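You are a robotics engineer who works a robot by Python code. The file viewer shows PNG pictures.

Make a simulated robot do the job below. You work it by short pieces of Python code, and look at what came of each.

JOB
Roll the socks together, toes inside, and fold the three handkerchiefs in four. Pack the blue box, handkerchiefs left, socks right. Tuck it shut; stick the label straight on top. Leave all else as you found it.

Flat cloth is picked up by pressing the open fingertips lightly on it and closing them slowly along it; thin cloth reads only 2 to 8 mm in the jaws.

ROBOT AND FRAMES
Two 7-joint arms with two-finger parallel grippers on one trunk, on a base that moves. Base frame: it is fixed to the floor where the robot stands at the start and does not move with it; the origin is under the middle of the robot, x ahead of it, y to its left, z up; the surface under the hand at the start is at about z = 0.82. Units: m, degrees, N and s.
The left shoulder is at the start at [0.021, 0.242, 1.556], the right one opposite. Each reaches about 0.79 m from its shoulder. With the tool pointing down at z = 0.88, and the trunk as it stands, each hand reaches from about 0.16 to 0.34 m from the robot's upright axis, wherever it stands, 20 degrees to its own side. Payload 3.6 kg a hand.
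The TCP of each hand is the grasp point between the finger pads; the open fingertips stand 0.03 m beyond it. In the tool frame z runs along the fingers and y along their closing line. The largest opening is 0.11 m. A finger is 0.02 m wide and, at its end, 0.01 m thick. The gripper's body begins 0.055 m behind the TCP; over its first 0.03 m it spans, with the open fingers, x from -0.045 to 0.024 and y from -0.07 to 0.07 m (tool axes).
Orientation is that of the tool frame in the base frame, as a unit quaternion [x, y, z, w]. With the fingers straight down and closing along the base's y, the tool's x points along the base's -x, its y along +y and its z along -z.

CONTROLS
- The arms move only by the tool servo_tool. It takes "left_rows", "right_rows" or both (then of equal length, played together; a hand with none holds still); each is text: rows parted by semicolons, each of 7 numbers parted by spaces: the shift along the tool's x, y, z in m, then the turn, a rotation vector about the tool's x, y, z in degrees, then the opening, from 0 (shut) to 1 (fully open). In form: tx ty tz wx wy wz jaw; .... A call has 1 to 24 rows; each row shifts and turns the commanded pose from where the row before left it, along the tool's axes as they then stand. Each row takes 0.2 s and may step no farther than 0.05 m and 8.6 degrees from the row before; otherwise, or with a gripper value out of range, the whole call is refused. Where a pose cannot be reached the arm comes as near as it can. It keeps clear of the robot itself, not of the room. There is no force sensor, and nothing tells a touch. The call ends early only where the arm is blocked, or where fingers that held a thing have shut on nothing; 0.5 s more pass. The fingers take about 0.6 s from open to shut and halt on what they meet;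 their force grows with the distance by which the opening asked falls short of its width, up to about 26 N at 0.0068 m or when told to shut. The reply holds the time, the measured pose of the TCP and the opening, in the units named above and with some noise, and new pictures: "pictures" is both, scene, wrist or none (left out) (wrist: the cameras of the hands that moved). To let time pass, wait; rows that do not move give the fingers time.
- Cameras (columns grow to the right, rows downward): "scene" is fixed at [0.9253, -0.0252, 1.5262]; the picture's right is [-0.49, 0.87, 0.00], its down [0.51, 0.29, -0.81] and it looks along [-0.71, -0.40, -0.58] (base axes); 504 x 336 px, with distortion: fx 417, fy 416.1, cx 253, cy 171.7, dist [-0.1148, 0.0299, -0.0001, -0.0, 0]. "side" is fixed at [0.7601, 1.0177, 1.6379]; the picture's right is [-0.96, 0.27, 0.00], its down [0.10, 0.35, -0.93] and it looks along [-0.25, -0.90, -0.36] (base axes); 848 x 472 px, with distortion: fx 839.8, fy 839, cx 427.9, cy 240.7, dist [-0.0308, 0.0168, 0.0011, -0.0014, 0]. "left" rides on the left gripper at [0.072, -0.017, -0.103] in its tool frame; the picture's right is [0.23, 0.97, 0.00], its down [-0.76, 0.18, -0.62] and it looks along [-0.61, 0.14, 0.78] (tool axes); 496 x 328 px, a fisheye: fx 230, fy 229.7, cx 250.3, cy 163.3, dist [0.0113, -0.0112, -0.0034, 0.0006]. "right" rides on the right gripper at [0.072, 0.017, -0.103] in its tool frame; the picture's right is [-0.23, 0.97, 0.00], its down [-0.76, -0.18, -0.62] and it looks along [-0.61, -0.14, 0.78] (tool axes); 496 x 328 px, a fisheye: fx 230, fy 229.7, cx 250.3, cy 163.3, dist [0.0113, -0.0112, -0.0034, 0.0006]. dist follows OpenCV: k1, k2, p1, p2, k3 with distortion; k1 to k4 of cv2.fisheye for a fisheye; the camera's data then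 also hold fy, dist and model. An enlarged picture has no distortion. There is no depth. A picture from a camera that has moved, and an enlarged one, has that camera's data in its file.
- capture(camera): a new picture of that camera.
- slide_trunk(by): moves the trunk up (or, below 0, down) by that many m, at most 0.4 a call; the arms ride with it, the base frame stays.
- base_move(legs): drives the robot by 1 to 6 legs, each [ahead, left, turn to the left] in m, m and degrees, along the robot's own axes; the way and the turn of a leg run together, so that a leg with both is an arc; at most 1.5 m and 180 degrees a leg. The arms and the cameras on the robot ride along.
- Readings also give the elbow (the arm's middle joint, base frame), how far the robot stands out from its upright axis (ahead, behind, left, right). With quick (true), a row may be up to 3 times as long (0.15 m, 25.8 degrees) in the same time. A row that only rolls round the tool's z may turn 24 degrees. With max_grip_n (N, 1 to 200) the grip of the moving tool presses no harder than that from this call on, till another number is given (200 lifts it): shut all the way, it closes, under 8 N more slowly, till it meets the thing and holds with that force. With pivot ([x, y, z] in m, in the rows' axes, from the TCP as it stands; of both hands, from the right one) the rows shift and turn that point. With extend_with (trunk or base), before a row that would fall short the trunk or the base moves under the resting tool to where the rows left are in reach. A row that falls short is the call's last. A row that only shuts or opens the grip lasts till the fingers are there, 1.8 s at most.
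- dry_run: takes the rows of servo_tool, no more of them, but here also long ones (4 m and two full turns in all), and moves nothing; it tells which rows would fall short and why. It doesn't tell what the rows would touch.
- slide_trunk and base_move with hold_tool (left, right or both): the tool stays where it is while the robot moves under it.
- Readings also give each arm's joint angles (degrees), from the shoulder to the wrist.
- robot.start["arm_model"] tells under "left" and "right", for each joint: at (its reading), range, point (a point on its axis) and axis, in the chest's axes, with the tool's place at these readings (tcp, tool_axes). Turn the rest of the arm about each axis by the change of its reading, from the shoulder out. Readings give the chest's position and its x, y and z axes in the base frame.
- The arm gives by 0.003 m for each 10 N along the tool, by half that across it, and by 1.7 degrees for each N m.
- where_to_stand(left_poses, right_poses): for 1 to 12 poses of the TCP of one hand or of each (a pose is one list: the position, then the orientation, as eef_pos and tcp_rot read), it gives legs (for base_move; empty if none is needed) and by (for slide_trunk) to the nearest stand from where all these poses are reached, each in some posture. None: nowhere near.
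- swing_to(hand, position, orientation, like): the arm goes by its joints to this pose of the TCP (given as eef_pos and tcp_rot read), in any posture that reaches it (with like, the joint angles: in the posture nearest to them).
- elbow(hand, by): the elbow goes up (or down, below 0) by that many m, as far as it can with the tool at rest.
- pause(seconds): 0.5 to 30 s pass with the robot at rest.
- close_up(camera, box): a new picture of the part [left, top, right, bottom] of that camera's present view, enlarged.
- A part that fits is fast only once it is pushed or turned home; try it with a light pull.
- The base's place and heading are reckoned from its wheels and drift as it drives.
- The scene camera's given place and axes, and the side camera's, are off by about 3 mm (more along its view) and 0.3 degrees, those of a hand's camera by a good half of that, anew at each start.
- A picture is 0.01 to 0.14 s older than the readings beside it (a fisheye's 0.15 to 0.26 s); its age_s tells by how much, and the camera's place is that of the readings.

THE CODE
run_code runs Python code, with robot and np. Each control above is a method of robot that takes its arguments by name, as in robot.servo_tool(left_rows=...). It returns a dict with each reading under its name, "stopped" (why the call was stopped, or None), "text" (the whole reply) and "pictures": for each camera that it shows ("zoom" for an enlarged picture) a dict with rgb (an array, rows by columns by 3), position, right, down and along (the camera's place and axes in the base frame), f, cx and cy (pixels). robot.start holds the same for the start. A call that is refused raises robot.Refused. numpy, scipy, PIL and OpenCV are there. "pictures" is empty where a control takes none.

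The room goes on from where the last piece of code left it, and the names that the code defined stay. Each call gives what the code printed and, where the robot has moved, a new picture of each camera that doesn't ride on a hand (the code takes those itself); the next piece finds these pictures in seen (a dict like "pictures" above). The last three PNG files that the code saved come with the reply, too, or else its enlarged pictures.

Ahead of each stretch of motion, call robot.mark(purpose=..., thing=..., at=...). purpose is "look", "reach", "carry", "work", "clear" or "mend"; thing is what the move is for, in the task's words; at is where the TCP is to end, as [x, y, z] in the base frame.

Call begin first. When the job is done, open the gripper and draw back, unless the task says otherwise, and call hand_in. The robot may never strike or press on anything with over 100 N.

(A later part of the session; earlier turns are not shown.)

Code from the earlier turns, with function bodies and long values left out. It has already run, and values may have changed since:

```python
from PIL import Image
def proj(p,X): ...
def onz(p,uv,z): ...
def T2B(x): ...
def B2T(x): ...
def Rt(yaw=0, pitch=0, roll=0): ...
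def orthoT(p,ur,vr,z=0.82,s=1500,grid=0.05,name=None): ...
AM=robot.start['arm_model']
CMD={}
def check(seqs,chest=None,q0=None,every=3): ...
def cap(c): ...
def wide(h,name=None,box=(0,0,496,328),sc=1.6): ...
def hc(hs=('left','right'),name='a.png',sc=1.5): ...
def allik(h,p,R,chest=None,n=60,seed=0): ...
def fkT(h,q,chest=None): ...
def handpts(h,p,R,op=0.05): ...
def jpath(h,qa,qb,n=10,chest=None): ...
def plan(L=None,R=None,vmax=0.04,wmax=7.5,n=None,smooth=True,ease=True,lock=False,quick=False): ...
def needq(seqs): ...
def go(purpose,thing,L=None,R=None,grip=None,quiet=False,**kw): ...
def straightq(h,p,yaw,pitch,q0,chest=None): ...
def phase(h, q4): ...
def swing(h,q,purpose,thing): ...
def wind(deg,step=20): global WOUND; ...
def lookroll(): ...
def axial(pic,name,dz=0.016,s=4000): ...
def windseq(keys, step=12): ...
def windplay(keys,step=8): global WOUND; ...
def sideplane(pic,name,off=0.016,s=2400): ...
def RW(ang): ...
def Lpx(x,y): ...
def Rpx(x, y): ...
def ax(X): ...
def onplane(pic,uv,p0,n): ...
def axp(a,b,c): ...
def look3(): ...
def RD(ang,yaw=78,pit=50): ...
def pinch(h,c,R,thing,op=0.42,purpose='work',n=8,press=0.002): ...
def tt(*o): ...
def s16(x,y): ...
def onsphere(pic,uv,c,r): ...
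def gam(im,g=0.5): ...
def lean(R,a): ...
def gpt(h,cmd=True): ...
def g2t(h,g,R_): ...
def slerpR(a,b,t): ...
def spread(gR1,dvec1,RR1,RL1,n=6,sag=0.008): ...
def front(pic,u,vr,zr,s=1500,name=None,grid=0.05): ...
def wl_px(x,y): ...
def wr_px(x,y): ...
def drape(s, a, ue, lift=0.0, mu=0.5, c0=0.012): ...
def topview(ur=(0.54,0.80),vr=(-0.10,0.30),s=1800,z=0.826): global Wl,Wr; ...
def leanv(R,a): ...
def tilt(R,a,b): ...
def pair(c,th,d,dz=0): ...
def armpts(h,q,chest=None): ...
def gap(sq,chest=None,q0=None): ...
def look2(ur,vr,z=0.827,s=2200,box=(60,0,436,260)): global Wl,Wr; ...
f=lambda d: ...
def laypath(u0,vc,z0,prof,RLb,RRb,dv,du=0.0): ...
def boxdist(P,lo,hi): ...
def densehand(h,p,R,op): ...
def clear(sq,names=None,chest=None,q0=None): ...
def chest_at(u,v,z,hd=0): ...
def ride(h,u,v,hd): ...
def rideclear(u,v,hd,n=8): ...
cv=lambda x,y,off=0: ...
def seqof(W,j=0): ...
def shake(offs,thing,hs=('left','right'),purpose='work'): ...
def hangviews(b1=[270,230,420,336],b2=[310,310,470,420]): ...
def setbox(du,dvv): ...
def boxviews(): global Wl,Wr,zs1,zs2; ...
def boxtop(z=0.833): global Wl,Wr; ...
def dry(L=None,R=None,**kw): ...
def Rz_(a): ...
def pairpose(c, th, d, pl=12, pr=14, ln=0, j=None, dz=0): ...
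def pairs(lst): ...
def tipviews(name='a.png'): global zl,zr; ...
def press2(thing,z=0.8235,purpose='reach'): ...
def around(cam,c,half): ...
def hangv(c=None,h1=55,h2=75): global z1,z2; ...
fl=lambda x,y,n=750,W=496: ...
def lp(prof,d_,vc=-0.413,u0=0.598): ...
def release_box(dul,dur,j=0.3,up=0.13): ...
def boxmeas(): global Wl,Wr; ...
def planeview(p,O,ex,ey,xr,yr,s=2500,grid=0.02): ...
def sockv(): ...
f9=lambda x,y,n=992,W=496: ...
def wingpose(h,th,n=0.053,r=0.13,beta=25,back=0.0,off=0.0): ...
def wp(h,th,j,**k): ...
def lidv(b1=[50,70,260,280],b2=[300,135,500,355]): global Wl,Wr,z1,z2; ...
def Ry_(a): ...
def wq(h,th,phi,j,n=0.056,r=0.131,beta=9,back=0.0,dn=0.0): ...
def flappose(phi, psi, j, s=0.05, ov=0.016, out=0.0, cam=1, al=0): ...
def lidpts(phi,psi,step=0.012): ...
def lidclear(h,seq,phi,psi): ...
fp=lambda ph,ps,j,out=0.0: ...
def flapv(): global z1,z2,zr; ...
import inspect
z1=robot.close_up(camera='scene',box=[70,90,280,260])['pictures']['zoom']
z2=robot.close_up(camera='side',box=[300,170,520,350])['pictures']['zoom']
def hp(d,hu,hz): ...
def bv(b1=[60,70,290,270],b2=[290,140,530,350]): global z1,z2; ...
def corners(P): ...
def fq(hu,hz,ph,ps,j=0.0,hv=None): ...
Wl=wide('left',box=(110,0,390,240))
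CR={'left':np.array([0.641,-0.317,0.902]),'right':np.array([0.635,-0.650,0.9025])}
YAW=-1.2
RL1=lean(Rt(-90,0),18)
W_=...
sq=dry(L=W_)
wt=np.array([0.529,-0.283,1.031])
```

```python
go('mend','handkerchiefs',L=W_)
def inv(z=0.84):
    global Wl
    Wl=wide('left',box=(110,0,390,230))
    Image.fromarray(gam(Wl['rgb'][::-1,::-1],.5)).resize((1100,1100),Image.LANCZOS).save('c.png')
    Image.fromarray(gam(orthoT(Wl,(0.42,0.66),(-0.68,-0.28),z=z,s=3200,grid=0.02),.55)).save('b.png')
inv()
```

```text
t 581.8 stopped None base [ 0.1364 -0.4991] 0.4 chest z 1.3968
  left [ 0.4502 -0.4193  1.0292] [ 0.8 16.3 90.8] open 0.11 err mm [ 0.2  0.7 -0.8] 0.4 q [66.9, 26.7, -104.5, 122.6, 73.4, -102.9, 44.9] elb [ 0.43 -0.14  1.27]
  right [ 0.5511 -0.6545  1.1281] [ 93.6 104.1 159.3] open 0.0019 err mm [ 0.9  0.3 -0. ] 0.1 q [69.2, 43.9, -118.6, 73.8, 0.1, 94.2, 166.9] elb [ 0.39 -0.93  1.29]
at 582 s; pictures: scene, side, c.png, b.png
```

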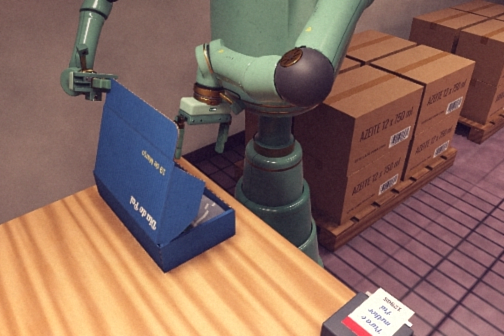

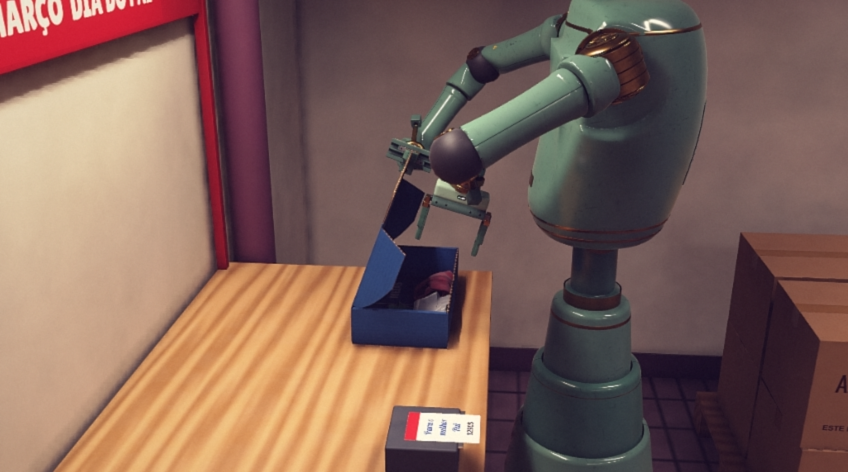

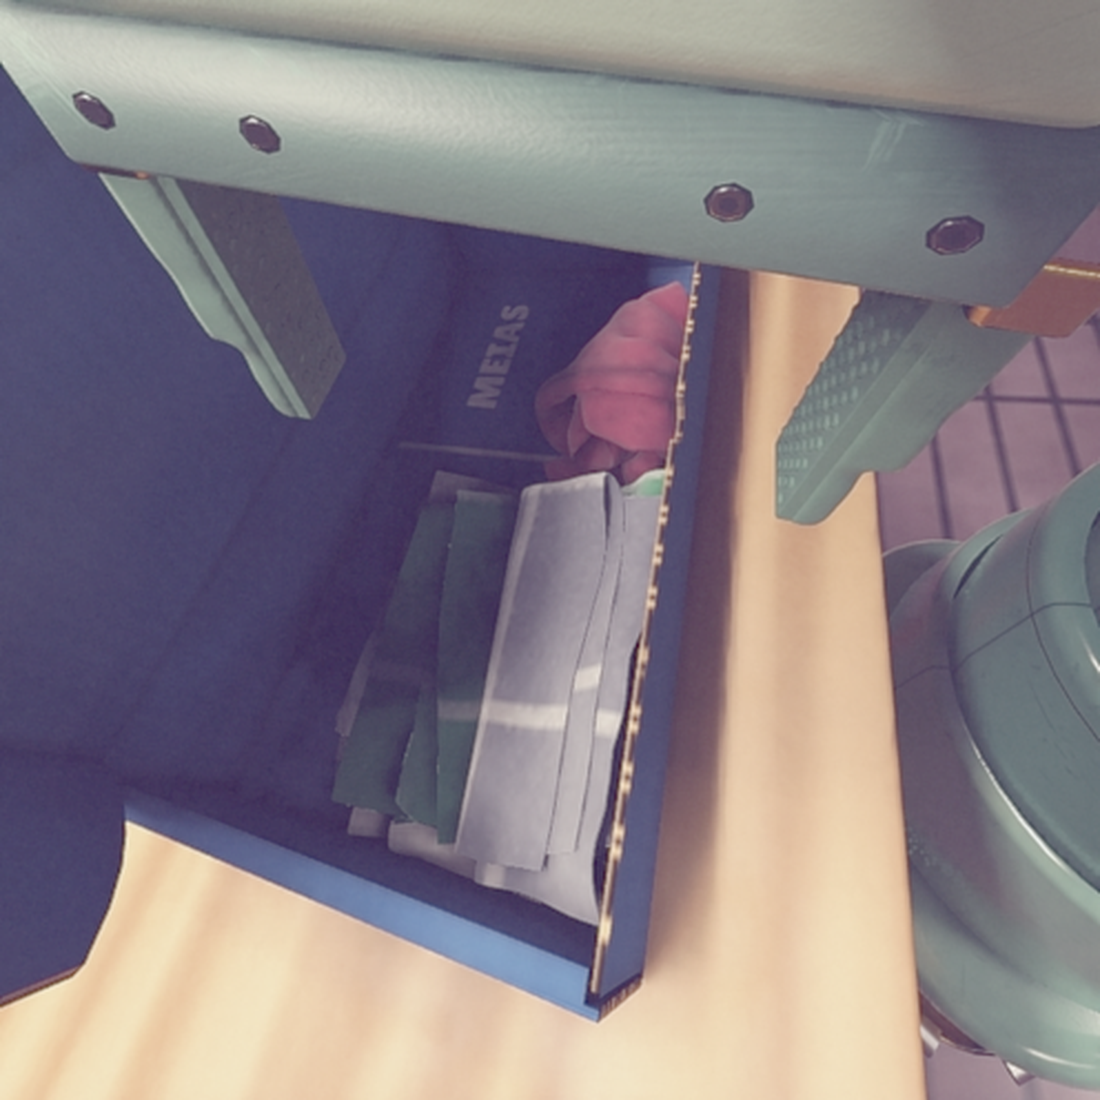

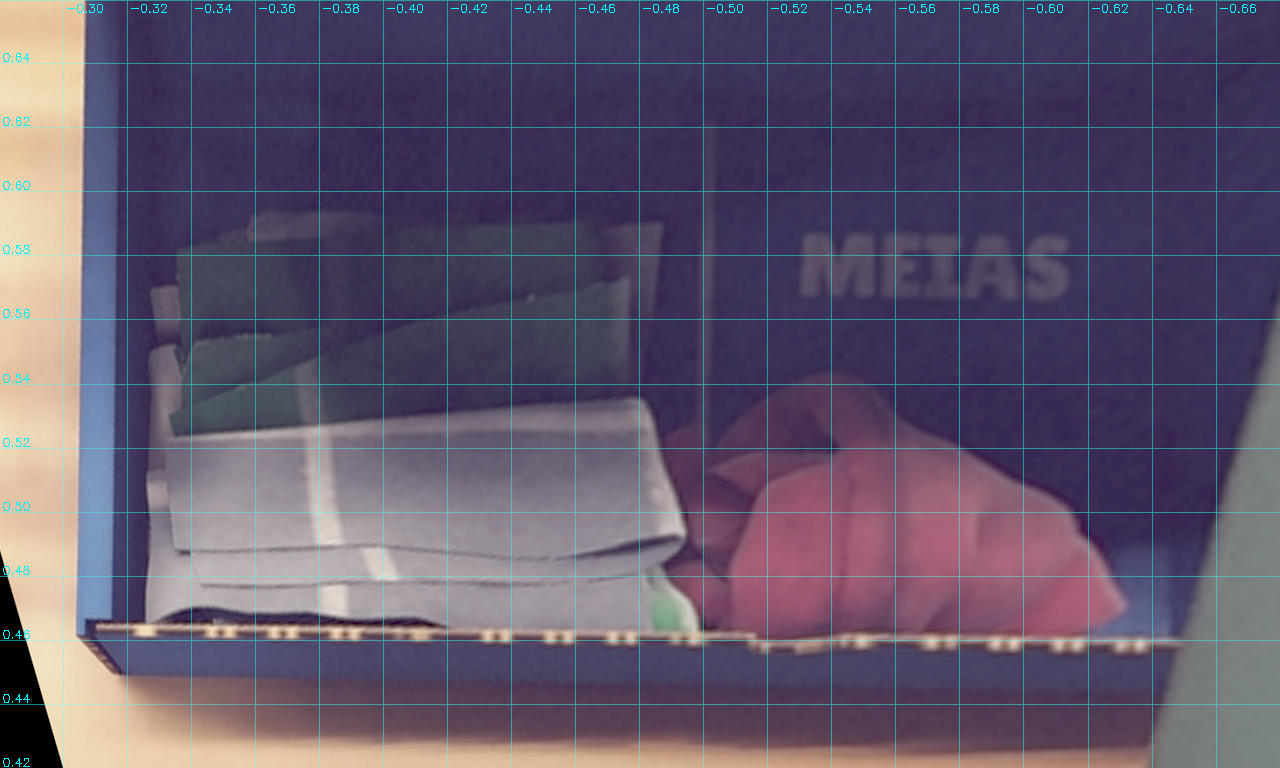

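```python
za=around('left',[0.49,-0.55,0.86],40) if False else None
pl=cap('left')
def zl(c,half,name,g=.5,cam='left',sz=1000):
    p=cap(cam);x,y=proj(p,T2B(c));b=[int(max(0,x-half)),int(max(0,y-half)),int(min(p['rgb'].shape[1],x+half)),int(min(p['rgb'].shape[0],y+half))]
    z=robot.close_up(camera=cam,box=b)['pictures']['zoom'];im=gam(z['rgb'],g)
    if cam in('left','right'): im=im[::-1,::-1]
    im=np.array(Image.fromarray(im).resize((sz,int(sz*im.shape[0]/im.shape[1])),Image.LANCZOS))
    if name: Image.fromarray(im).save(name)
    return z
za=zl([0.49,-0.55,0.86],38,'a.png');zb=zl([0.5,-0.39,0.84],62,'b.png',.42);zc=zl([0.5,-0.5,0.86],35,'c.png',.45,'side',1500)
```

```text
at 582 s; pictures: a.png, b.png, c.png
```

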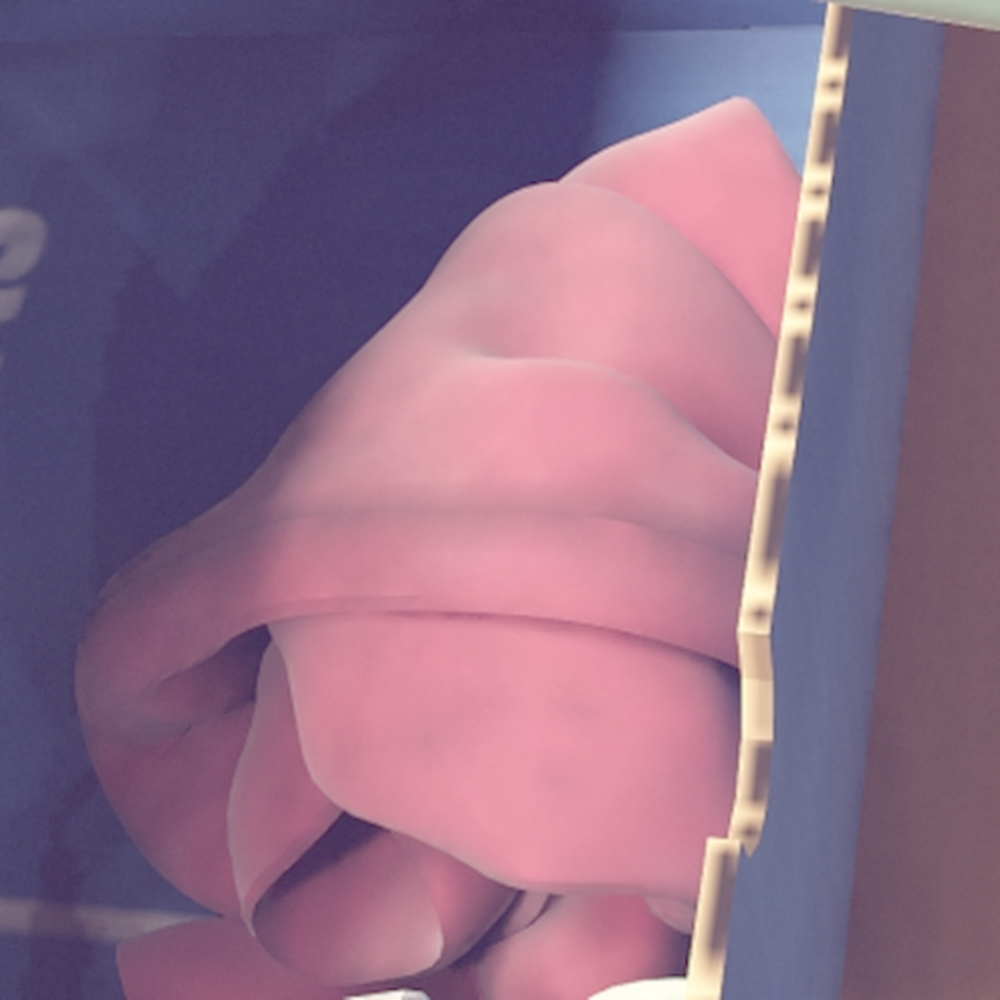

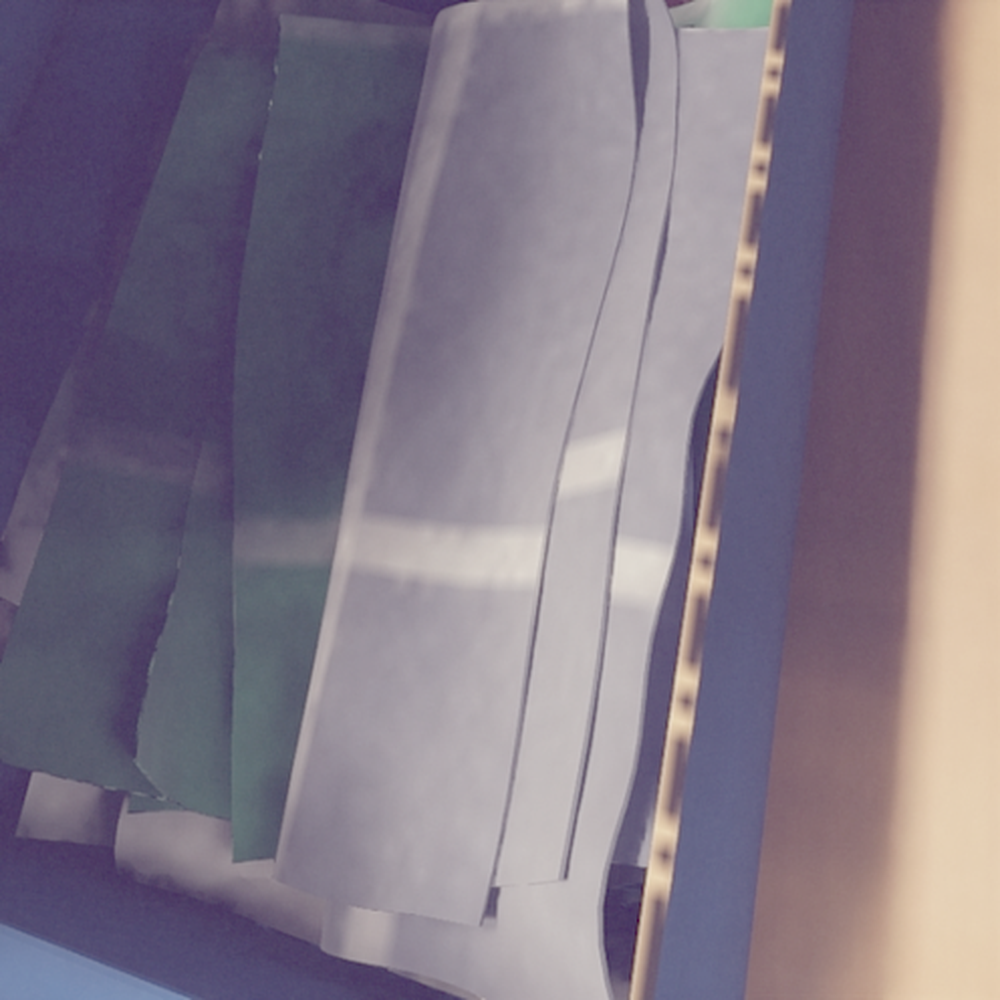

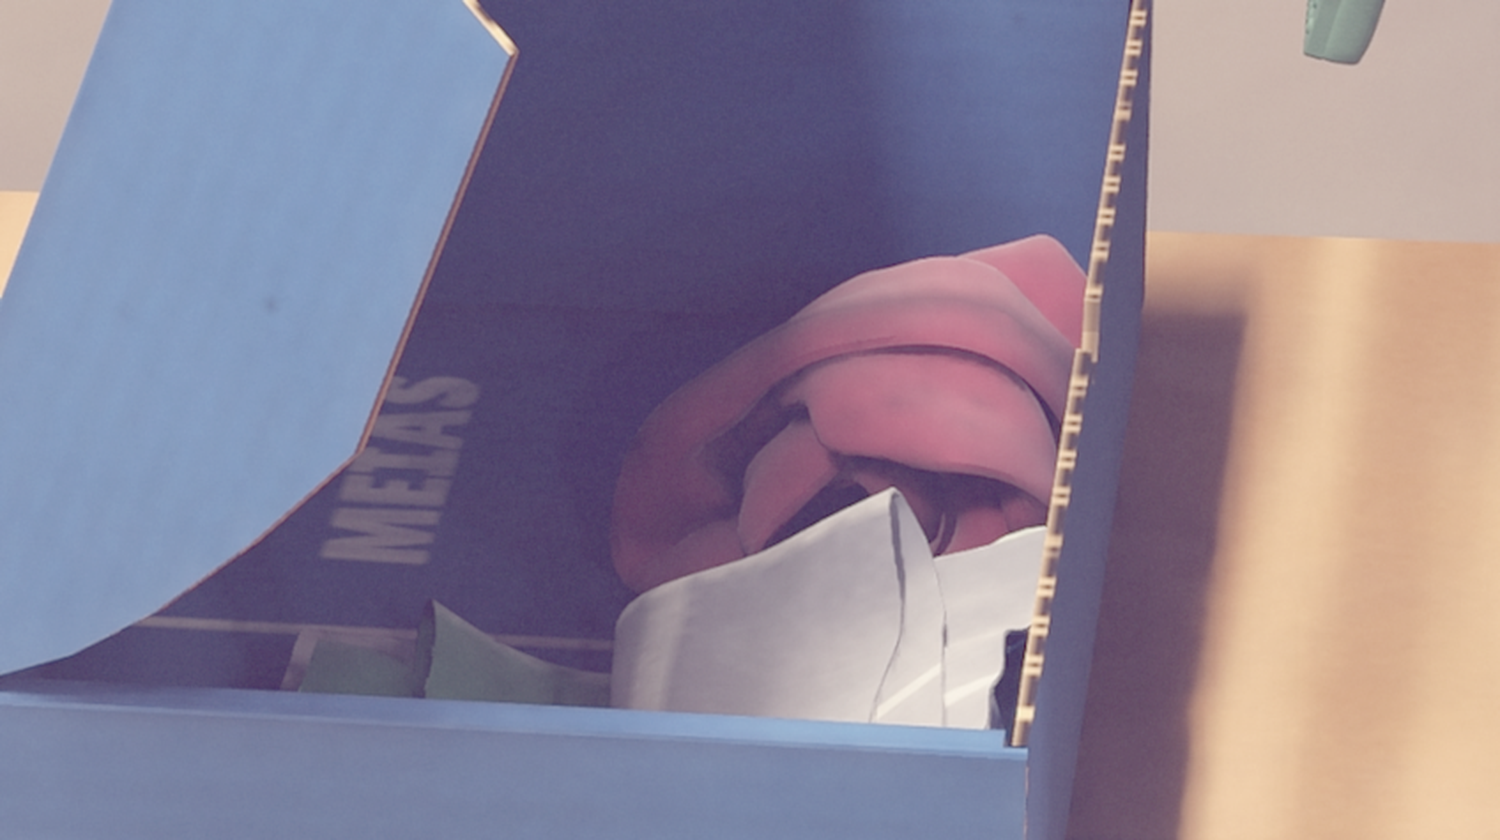

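```python
p,R_=CMD['right']
go('mend','blue box lid',R=[(p,R_,0.55)],n=3,ease=False)
robot.pause(seconds=0.5) if False else None
z1=robot.close_up(camera='scene',box=[60,70,290,270])['pictures']['zoom'];z2=robot.close_up(camera='side',box=[290,140,530,350])['pictures']['zoom']
bv()
Wr=wide('right',box=(110,0,390,240));Image.fromarray(gam(Wr['rgb'][::-1,::-1],.5)).resize((900,900),Image.LANCZOS).save('c.png')
```

```text
t 582.7 stopped None base [ 0.1365 -0.4991] 0.4 chest z 1.3969
  left [ 0.4498 -0.4196  1.0302] [ 0.  16.4 90. ] open 0.11 err mm [-0.2  0.4  0.2] 0.4 q [66.9, 26.8, -104.5, 122.8, 73.3, -102.8, 44.9] elb [ 0.43 -0.14  1.27]
  right [ 0.5505 -0.654   1.1281] [ 93.6 104.1 159.3] open 0.061 err mm [ 0.3  0.8 -0. ] 0.1 q [69.2, 44.0, -118.6, 74.0, 0.2, 94.1, 167.0] elb [ 0.39 -0.93  1.29]
at 583 s; pictures: scene, side, a.png, b.png, c.png
```

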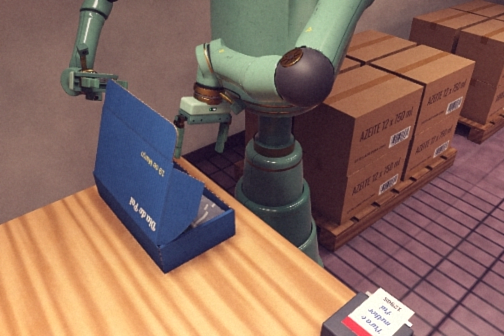

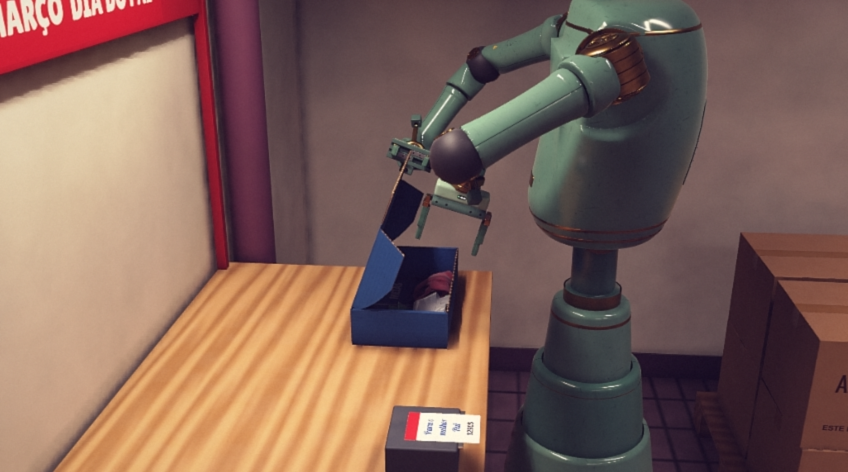

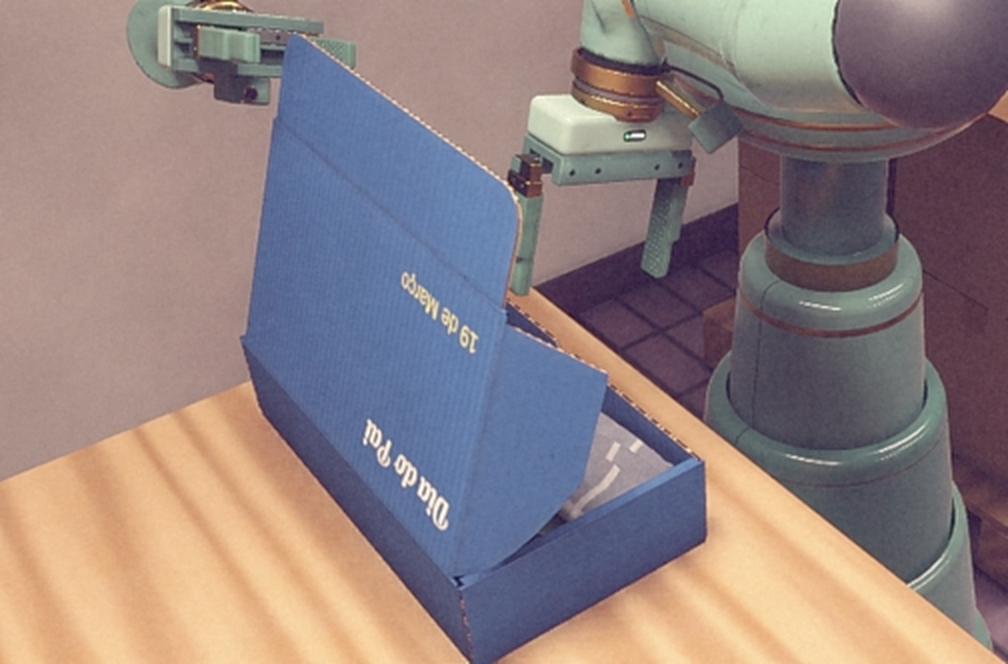

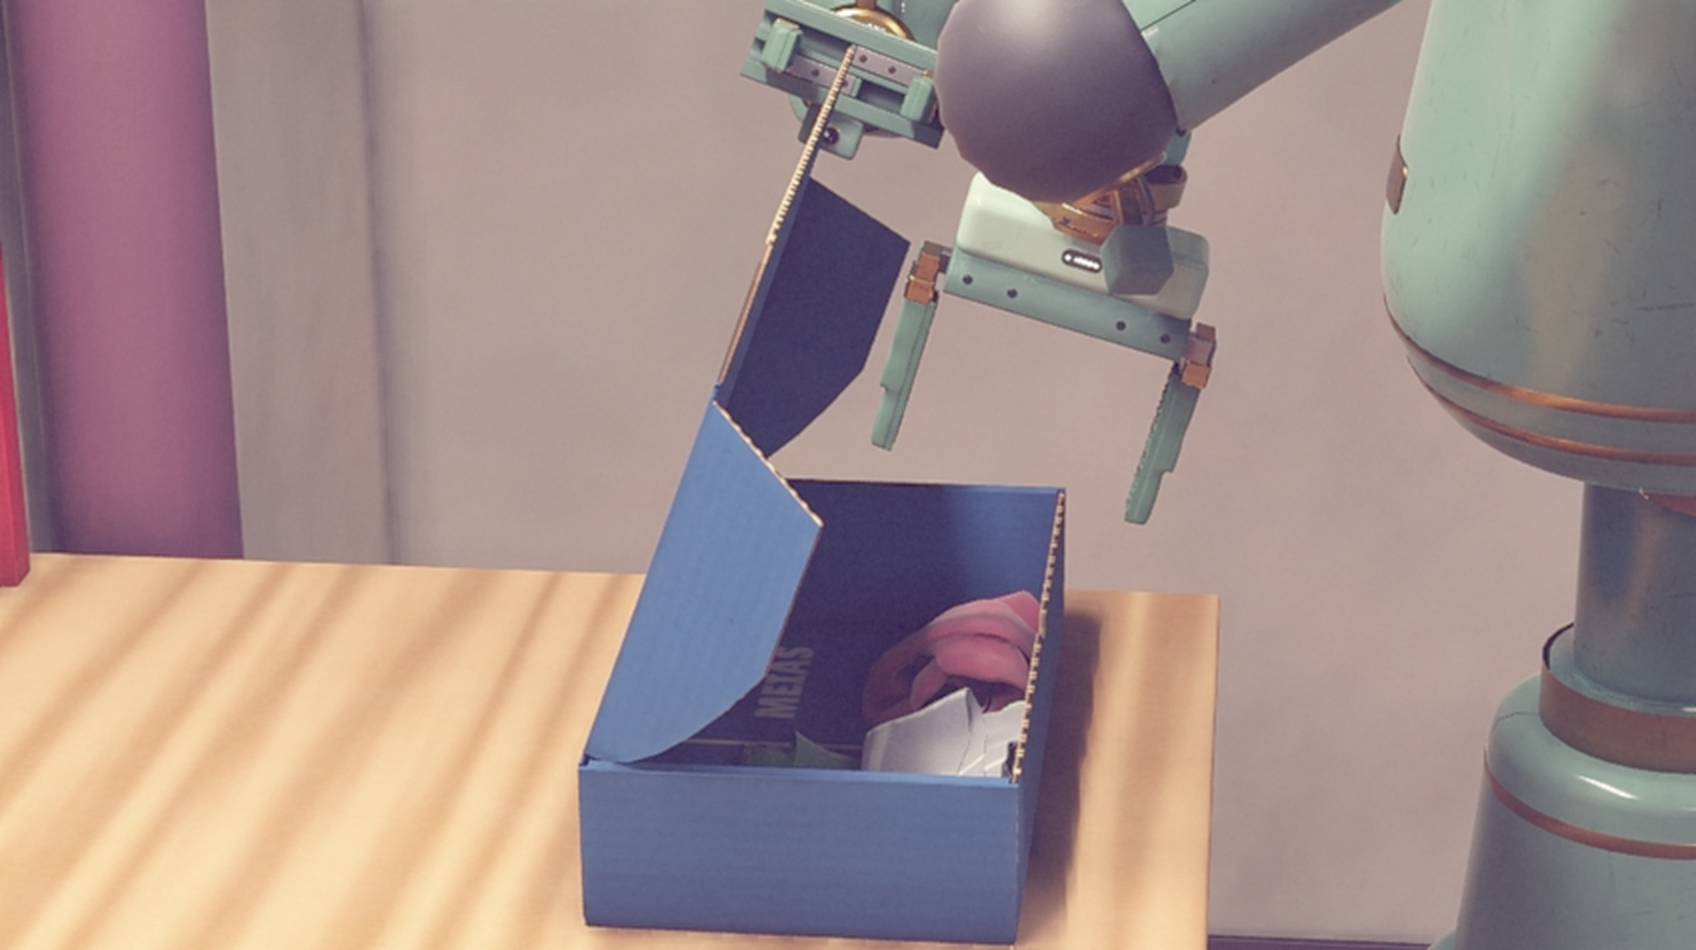

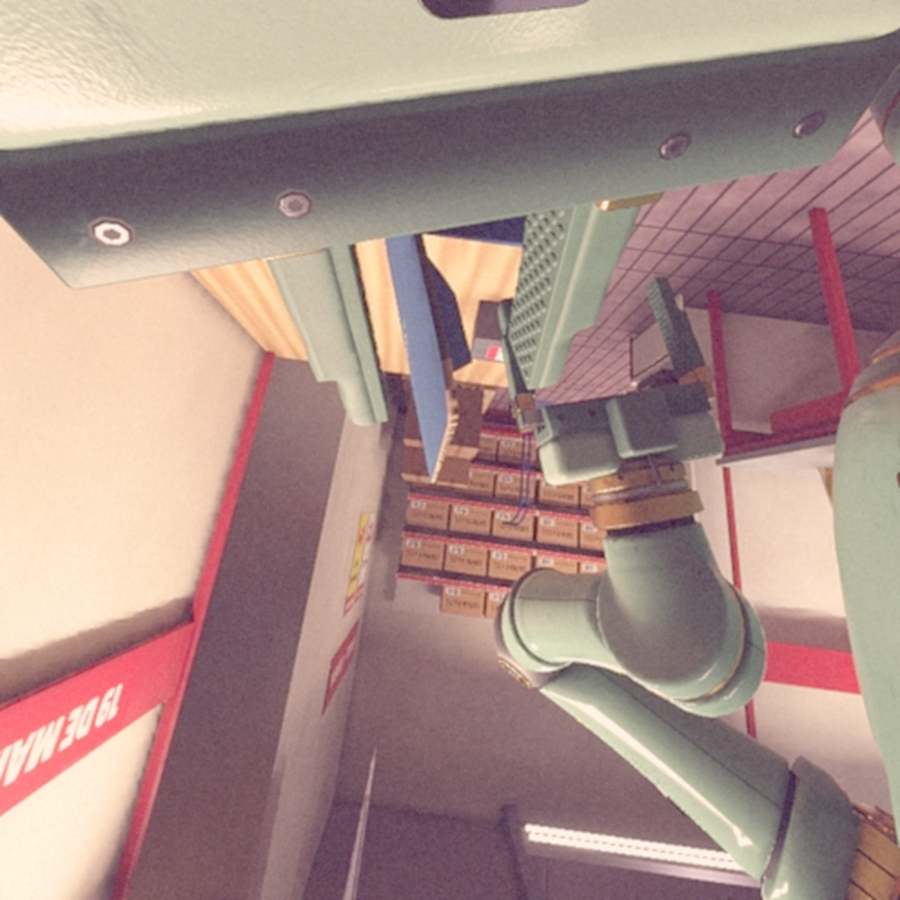

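```python
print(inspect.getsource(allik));print(AM['right']['range'])
for nm,pp,RR in [('RRb',(0.48,-0.46,0.9),Rt(90,14)),('R0',(0.50,-0.57,0.9),Rt(0,0)),('R90',(0.5,-0.57,0.9),Rt(90,0))]:
    print(nm);print(allik('right',np.array(pp),RR))
```

```text
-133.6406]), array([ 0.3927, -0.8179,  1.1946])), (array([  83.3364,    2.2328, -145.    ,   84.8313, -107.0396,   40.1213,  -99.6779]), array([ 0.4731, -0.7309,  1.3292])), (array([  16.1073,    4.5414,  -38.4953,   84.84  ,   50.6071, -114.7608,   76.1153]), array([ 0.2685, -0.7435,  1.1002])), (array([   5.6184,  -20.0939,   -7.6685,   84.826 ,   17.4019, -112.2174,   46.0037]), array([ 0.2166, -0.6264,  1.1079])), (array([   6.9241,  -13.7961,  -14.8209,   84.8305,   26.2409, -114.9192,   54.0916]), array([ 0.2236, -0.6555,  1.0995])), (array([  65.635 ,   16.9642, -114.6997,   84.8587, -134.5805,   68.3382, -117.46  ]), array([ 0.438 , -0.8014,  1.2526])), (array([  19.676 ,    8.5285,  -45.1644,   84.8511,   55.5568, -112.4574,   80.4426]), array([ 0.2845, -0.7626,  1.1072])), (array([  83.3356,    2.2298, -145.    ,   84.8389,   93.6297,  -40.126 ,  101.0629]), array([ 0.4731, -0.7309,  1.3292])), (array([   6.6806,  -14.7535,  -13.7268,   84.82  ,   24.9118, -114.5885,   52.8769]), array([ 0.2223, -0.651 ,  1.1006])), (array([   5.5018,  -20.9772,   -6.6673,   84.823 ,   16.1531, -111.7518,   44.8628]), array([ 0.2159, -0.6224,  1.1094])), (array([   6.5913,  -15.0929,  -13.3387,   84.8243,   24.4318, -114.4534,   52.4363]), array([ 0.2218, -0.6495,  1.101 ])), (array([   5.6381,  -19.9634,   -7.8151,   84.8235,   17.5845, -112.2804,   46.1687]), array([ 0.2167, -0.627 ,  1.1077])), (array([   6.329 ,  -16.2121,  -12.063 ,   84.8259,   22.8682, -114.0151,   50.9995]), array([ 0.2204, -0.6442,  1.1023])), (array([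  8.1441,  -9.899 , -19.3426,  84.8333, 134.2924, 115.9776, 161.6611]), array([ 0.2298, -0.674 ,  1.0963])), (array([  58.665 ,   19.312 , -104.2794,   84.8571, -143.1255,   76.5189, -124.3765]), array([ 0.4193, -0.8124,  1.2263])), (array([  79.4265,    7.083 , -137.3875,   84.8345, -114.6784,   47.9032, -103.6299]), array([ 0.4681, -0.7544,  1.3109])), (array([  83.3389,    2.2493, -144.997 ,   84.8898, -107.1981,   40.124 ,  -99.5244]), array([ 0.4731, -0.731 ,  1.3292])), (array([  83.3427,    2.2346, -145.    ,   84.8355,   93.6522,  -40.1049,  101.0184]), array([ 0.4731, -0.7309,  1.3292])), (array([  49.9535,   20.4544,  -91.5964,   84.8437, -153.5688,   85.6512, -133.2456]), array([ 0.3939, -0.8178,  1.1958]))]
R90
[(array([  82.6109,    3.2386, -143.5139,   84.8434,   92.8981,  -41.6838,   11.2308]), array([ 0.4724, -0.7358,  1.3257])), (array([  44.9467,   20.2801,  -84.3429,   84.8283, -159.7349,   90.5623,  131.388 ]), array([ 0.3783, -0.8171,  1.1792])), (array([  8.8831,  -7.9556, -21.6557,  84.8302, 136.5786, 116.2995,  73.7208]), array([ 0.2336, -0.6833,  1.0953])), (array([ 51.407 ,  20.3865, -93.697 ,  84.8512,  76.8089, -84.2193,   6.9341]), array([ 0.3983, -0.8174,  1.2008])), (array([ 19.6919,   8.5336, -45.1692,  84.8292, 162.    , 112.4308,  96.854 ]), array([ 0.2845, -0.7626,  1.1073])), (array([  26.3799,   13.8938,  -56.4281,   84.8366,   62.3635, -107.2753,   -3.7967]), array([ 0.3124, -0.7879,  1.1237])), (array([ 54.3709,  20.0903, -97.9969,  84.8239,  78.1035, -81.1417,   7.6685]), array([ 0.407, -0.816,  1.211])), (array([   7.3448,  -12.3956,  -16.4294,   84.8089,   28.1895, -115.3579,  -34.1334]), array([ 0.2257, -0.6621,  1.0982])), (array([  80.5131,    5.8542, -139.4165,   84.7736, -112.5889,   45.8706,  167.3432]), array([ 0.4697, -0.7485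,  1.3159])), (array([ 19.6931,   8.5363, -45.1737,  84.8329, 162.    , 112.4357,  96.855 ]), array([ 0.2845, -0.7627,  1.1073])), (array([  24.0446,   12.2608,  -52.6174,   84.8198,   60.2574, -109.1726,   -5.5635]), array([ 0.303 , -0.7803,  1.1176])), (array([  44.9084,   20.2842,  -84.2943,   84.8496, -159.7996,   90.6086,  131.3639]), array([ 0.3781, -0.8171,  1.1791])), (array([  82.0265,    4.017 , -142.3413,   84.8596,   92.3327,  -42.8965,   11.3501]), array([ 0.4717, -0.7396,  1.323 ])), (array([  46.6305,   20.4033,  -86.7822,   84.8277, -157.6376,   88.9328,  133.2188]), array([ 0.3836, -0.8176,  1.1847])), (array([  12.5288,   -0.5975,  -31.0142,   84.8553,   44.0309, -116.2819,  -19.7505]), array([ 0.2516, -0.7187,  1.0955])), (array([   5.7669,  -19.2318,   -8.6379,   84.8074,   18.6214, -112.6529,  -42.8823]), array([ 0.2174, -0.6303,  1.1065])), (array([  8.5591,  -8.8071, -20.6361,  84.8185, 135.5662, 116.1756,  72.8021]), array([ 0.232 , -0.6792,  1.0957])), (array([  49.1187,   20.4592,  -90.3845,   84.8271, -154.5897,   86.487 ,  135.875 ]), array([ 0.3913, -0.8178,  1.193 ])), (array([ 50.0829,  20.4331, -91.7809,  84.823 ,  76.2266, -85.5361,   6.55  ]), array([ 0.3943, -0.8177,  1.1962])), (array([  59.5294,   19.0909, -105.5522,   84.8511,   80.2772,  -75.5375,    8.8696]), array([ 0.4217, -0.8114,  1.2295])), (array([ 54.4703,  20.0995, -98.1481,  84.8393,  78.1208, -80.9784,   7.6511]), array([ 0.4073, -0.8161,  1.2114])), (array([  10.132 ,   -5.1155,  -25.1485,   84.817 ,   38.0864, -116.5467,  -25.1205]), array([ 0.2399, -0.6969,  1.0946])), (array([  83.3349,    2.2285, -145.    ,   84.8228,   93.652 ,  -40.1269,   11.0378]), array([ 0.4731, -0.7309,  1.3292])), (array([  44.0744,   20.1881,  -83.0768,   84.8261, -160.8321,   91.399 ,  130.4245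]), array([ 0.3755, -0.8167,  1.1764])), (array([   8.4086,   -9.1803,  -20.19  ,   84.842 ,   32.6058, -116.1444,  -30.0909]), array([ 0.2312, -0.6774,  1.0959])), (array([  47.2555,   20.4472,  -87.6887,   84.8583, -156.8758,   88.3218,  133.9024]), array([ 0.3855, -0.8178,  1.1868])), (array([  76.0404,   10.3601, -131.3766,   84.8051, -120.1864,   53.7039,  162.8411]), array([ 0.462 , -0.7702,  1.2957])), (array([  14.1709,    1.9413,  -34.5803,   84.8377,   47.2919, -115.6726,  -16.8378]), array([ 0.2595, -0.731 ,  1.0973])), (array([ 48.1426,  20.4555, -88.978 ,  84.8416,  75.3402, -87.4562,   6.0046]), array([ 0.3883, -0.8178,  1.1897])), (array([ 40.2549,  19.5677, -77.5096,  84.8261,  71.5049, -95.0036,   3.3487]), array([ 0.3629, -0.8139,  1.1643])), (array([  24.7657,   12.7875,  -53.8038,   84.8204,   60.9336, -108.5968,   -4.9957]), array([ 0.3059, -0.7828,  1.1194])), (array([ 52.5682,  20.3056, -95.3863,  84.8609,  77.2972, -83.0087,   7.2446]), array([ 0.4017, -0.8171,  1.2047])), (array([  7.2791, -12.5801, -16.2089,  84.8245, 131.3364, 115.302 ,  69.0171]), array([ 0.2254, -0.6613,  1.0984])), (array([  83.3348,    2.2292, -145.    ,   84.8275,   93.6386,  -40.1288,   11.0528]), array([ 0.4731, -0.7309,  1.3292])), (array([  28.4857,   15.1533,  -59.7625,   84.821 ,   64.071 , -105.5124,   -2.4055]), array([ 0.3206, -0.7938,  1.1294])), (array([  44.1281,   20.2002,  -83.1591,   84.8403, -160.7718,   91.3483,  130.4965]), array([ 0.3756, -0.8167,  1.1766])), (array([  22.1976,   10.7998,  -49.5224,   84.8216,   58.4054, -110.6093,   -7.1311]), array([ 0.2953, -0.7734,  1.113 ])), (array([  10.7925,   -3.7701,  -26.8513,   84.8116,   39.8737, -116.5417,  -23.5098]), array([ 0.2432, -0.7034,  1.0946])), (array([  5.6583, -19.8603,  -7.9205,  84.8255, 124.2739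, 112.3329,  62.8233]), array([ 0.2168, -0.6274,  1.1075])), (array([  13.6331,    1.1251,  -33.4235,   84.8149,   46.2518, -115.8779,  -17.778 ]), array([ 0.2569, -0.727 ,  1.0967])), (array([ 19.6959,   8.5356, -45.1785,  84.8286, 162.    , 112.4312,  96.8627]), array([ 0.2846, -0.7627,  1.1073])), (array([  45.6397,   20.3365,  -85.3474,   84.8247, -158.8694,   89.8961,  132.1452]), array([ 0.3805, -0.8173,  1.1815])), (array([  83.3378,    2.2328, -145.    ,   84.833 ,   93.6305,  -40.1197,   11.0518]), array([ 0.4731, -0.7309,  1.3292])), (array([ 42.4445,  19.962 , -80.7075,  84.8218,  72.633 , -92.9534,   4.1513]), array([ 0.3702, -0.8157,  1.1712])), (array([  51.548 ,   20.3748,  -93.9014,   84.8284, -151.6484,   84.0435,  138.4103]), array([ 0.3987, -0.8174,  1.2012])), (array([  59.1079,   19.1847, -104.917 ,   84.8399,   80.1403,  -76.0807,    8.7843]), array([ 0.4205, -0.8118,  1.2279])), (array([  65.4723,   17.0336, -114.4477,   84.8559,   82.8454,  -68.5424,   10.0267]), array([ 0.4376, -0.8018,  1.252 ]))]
at 583 s; pictures: none, as the robot has not moved
```

```python
def fork(ph,j=0.4,yaw=0,r=0.235,ov=0.03,roll=20):
    # near finger pushes the flap's inner face; hand keeps its roll
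    M=Rz_(YAW)@Ry_(-ph);c=CR['right']+M@np.array([0,0.004+ov,r])
    R_=Rz_(-yaw)@fp(roll,0,0)[1]
    return c+M@np.array([j*0.055-0.004,0,0])-0.03*R_[:,2],R_,j
print(CMD['right'][0],fork(20)[0])
seq=[fork(10,yaw=5),fork(-5,yaw=15),fork(-18,yaw=25),fork(-30,yaw=30)]
for s in seq: print(np.round(s[0],3))
sq=dry(R=seq);check(sq)
WL=[((0.448,-0.41,0.97),lean(Rt(-90,0),8),0.5),((0.448,-0.40,0.915),Rt(-90,0),0.25)]
sq=dry(L=WL);print(lidclear('left',sq['left'],21,0));check(sq)
```

```text
[ 0.5502 -0.6548  1.1281] [ 0.5743 -0.6437  1.1222]
[ 0.612 -0.645  1.13 ]
[ 0.669 -0.645  1.128]
[ 0.715 -0.645  1.113]
[ 0.756 -0.645  1.09 ]
right hand would fall short: row 6, 7 (row 6: joint 3, 7 at its end (1 is at the shoulder); short by 0.01 m and 1.0 degrees; the last pose is in reach with the trunk moved by -0.1 m; with extend_with the robot looks for a place from which the rows are in reach)
right 0 [ 0.55  -0.655  1.128] [  69.   44. -119.   74.    0.   94.  167.] 0.0 [ 0.39 -0.93  1.29]
right 3 [ 0.641 -0.645  1.129] [  71.   32. -123.   55.   13.   97.  168.] 0.0002 [ 0.42 -0.88  1.29]
right 6 [ 0.74  -0.645  1.1  ] [  65.   14. -145.   22.   50.   99.  170.] 0.007 [ 0.43 -0.79  1.24]
right 7 [ 0.756 -0.645  1.09 ] [  65.   13. -145.   21.   54.   95.  170.] 0.0174 [ 0.43 -0.79  1.24]
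right worst 0.0174
every row is in reach
[0.054 0.055 0.053 0.028 0.024]
left 0 [ 0.45 -0.42  1.03] [  67.   27. -104.  122.   74. -103.   44.] 0.0001 [ 0.43 -0.14  1.27]
left 3 [ 0.448 -0.404  0.934] [  58.   27. -104.  104.   74.  -85.   23.] 0.0001 [ 0.4  -0.14  1.23]
left 4 [ 0.448 -0.4    0.915] [  57.   26. -104.  100.   75.  -82.   18.] 0.0 [ 0.4  -0.14  1.22]
left worst 0.0001
at 583 s; pictures: scene, side
```

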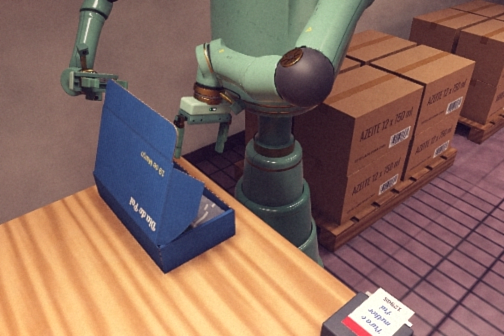

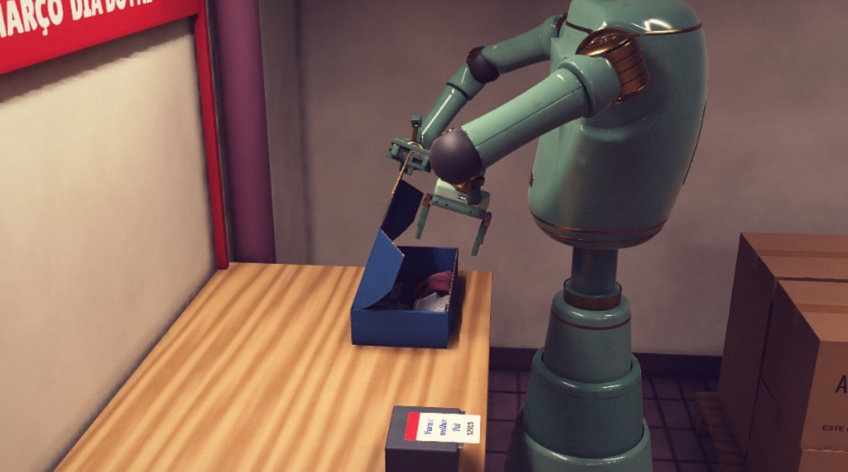

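```python
def fork(ph,j=0.55,yaw=0,r=0.232,ov=0.026,roll=20):
    M=Rz_(YAW)@Ry_(-ph);c=CR['right']+M@np.array([0,0.004+ov,r])
    R_=Rz_(-yaw)@fp(roll,0,0)[1];y=R_[:,1]*np.sign(R_[0,1]);nrm=M[:,0]
    # near finger's inner tip corners
    offs=[R_[:,2]*0.03-y*j*0.055+R_[:,0]*s for s in(-0.01,0.01)];o=max(offs,key=lambda o:o@nrm)
    return c-o-0.002*nrm,R_,j
def handvsflap(p,R_,j,ph):
    M=Rz_(YAW)@Ry_(-ph);H=(densehand('right',p,R_,j*0.11)-CR['right'])@M
    far=[p+R_[:,2]*z+R_[:,1]*np.sign(R_[0,1])*j*0.055+R_[:,0]*s for z in(0.03,0,-0.03) for s in(-.01,.01)]
    F=(np.array(far)-CR['right'])@M
    d=lambda Q:np.linalg.norm(np.c_[Q[:,0],np.minimum(Q[:,1]-0.004,0),np.maximum(Q[:,2]-0.26,0)],axis=1).min()
    return round(d(H),3),round(d(F),3)
A_=[(15,8),(0,25),(-15,40),(-30,50)]
seq=[fork(ph,yaw=y,roll=22) for ph,y in A_]
for s,(ph,y) in zip(seq,A_): print(np.round(s[0],3),handvsflap(*s,ph))
sq=dry(R=seq);check(sq)
```

```text
[ 0.596 -0.654  1.139] (np.float64(0.013), np.float64(0.054))
[ 0.644 -0.66   1.148] (np.float64(0.012), np.float64(0.041))
[ 0.694 -0.663  1.14 ] (np.float64(0.009), np.float64(0.03))
[ 0.742 -0.663  1.118] (np.float64(0.007), np.float64(0.026))
every row is in reach
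right 0 [ 0.55  -0.655  1.128] [  69.   44. -119.   74.    0.   94.  167.] 0.0 [ 0.39 -0.93  1.29]
right 3 [ 0.624 -0.657  1.145] [  70.   43. -116.   72.   17.   82.  166.] 0.0001 [ 0.39 -0.93  1.3 ]
right 6 [ 0.69  -0.663  1.141] [  65.   42. -107.   71.   40.   65.  158.] 0.0 [ 0.39 -0.92  1.28]
right 8 [ 0.742 -0.663  1.118] [  61.   33. -103.   58.   48.   62.  154.] 0.0001 [ 0.4  -0.88  1.25]
right worst 0.0001
at 583 s; pictures: scene, side
```

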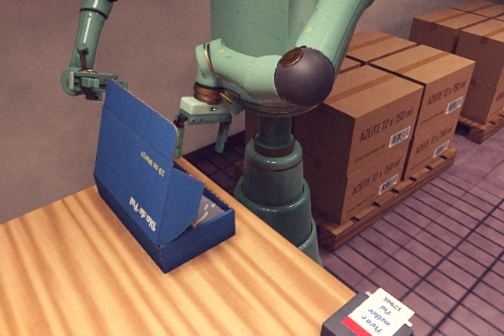

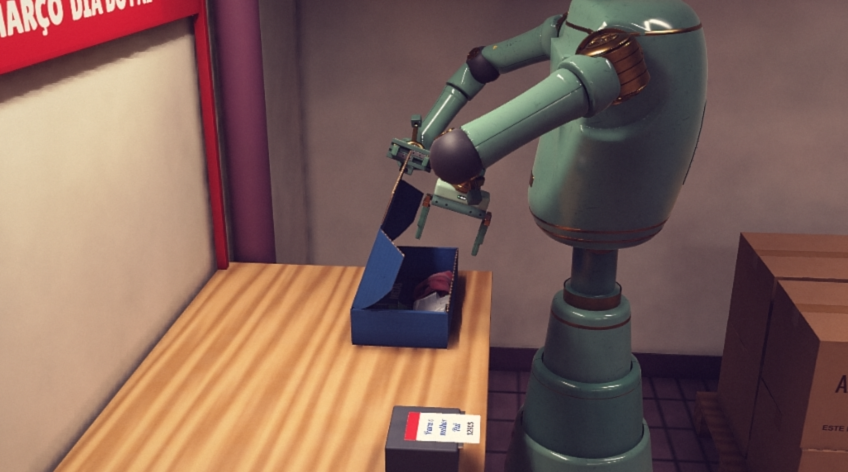

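```python
go('mend','blue box',L=WL,quiet=True)
go('mend','blue box',L=[(None,None,0.0)],n=2,ease=False,grip=12)
seq_f=seq
lidv()
```

```text
t 585.4 stopped None base [ 0.1364 -0.4991] 0.4 chest z 1.3969
  left [ 0.4488 -0.3992  0.9145] [-90.2   0.   -0. ] open 0.0028 err mm [ 0.8  0.8 -0.5] 0.2 q [56.6, 26.2, -104.1, 99.5, 75.3, -82.0, 17.6] elb [ 0.4  -0.14  1.22]
  right [ 0.5503 -0.6544  1.1285] [ 93.6 104.1 159.3] open 0.061 err mm [0.1 0.3 0.4] 0.1 q [69.3, 44.1, -118.6, 74.1, 0.1, 94.1, 167.0] elb [ 0.39 -0.94  1.29]
at 586 s; pictures: scene, side, a.png, c.png
```

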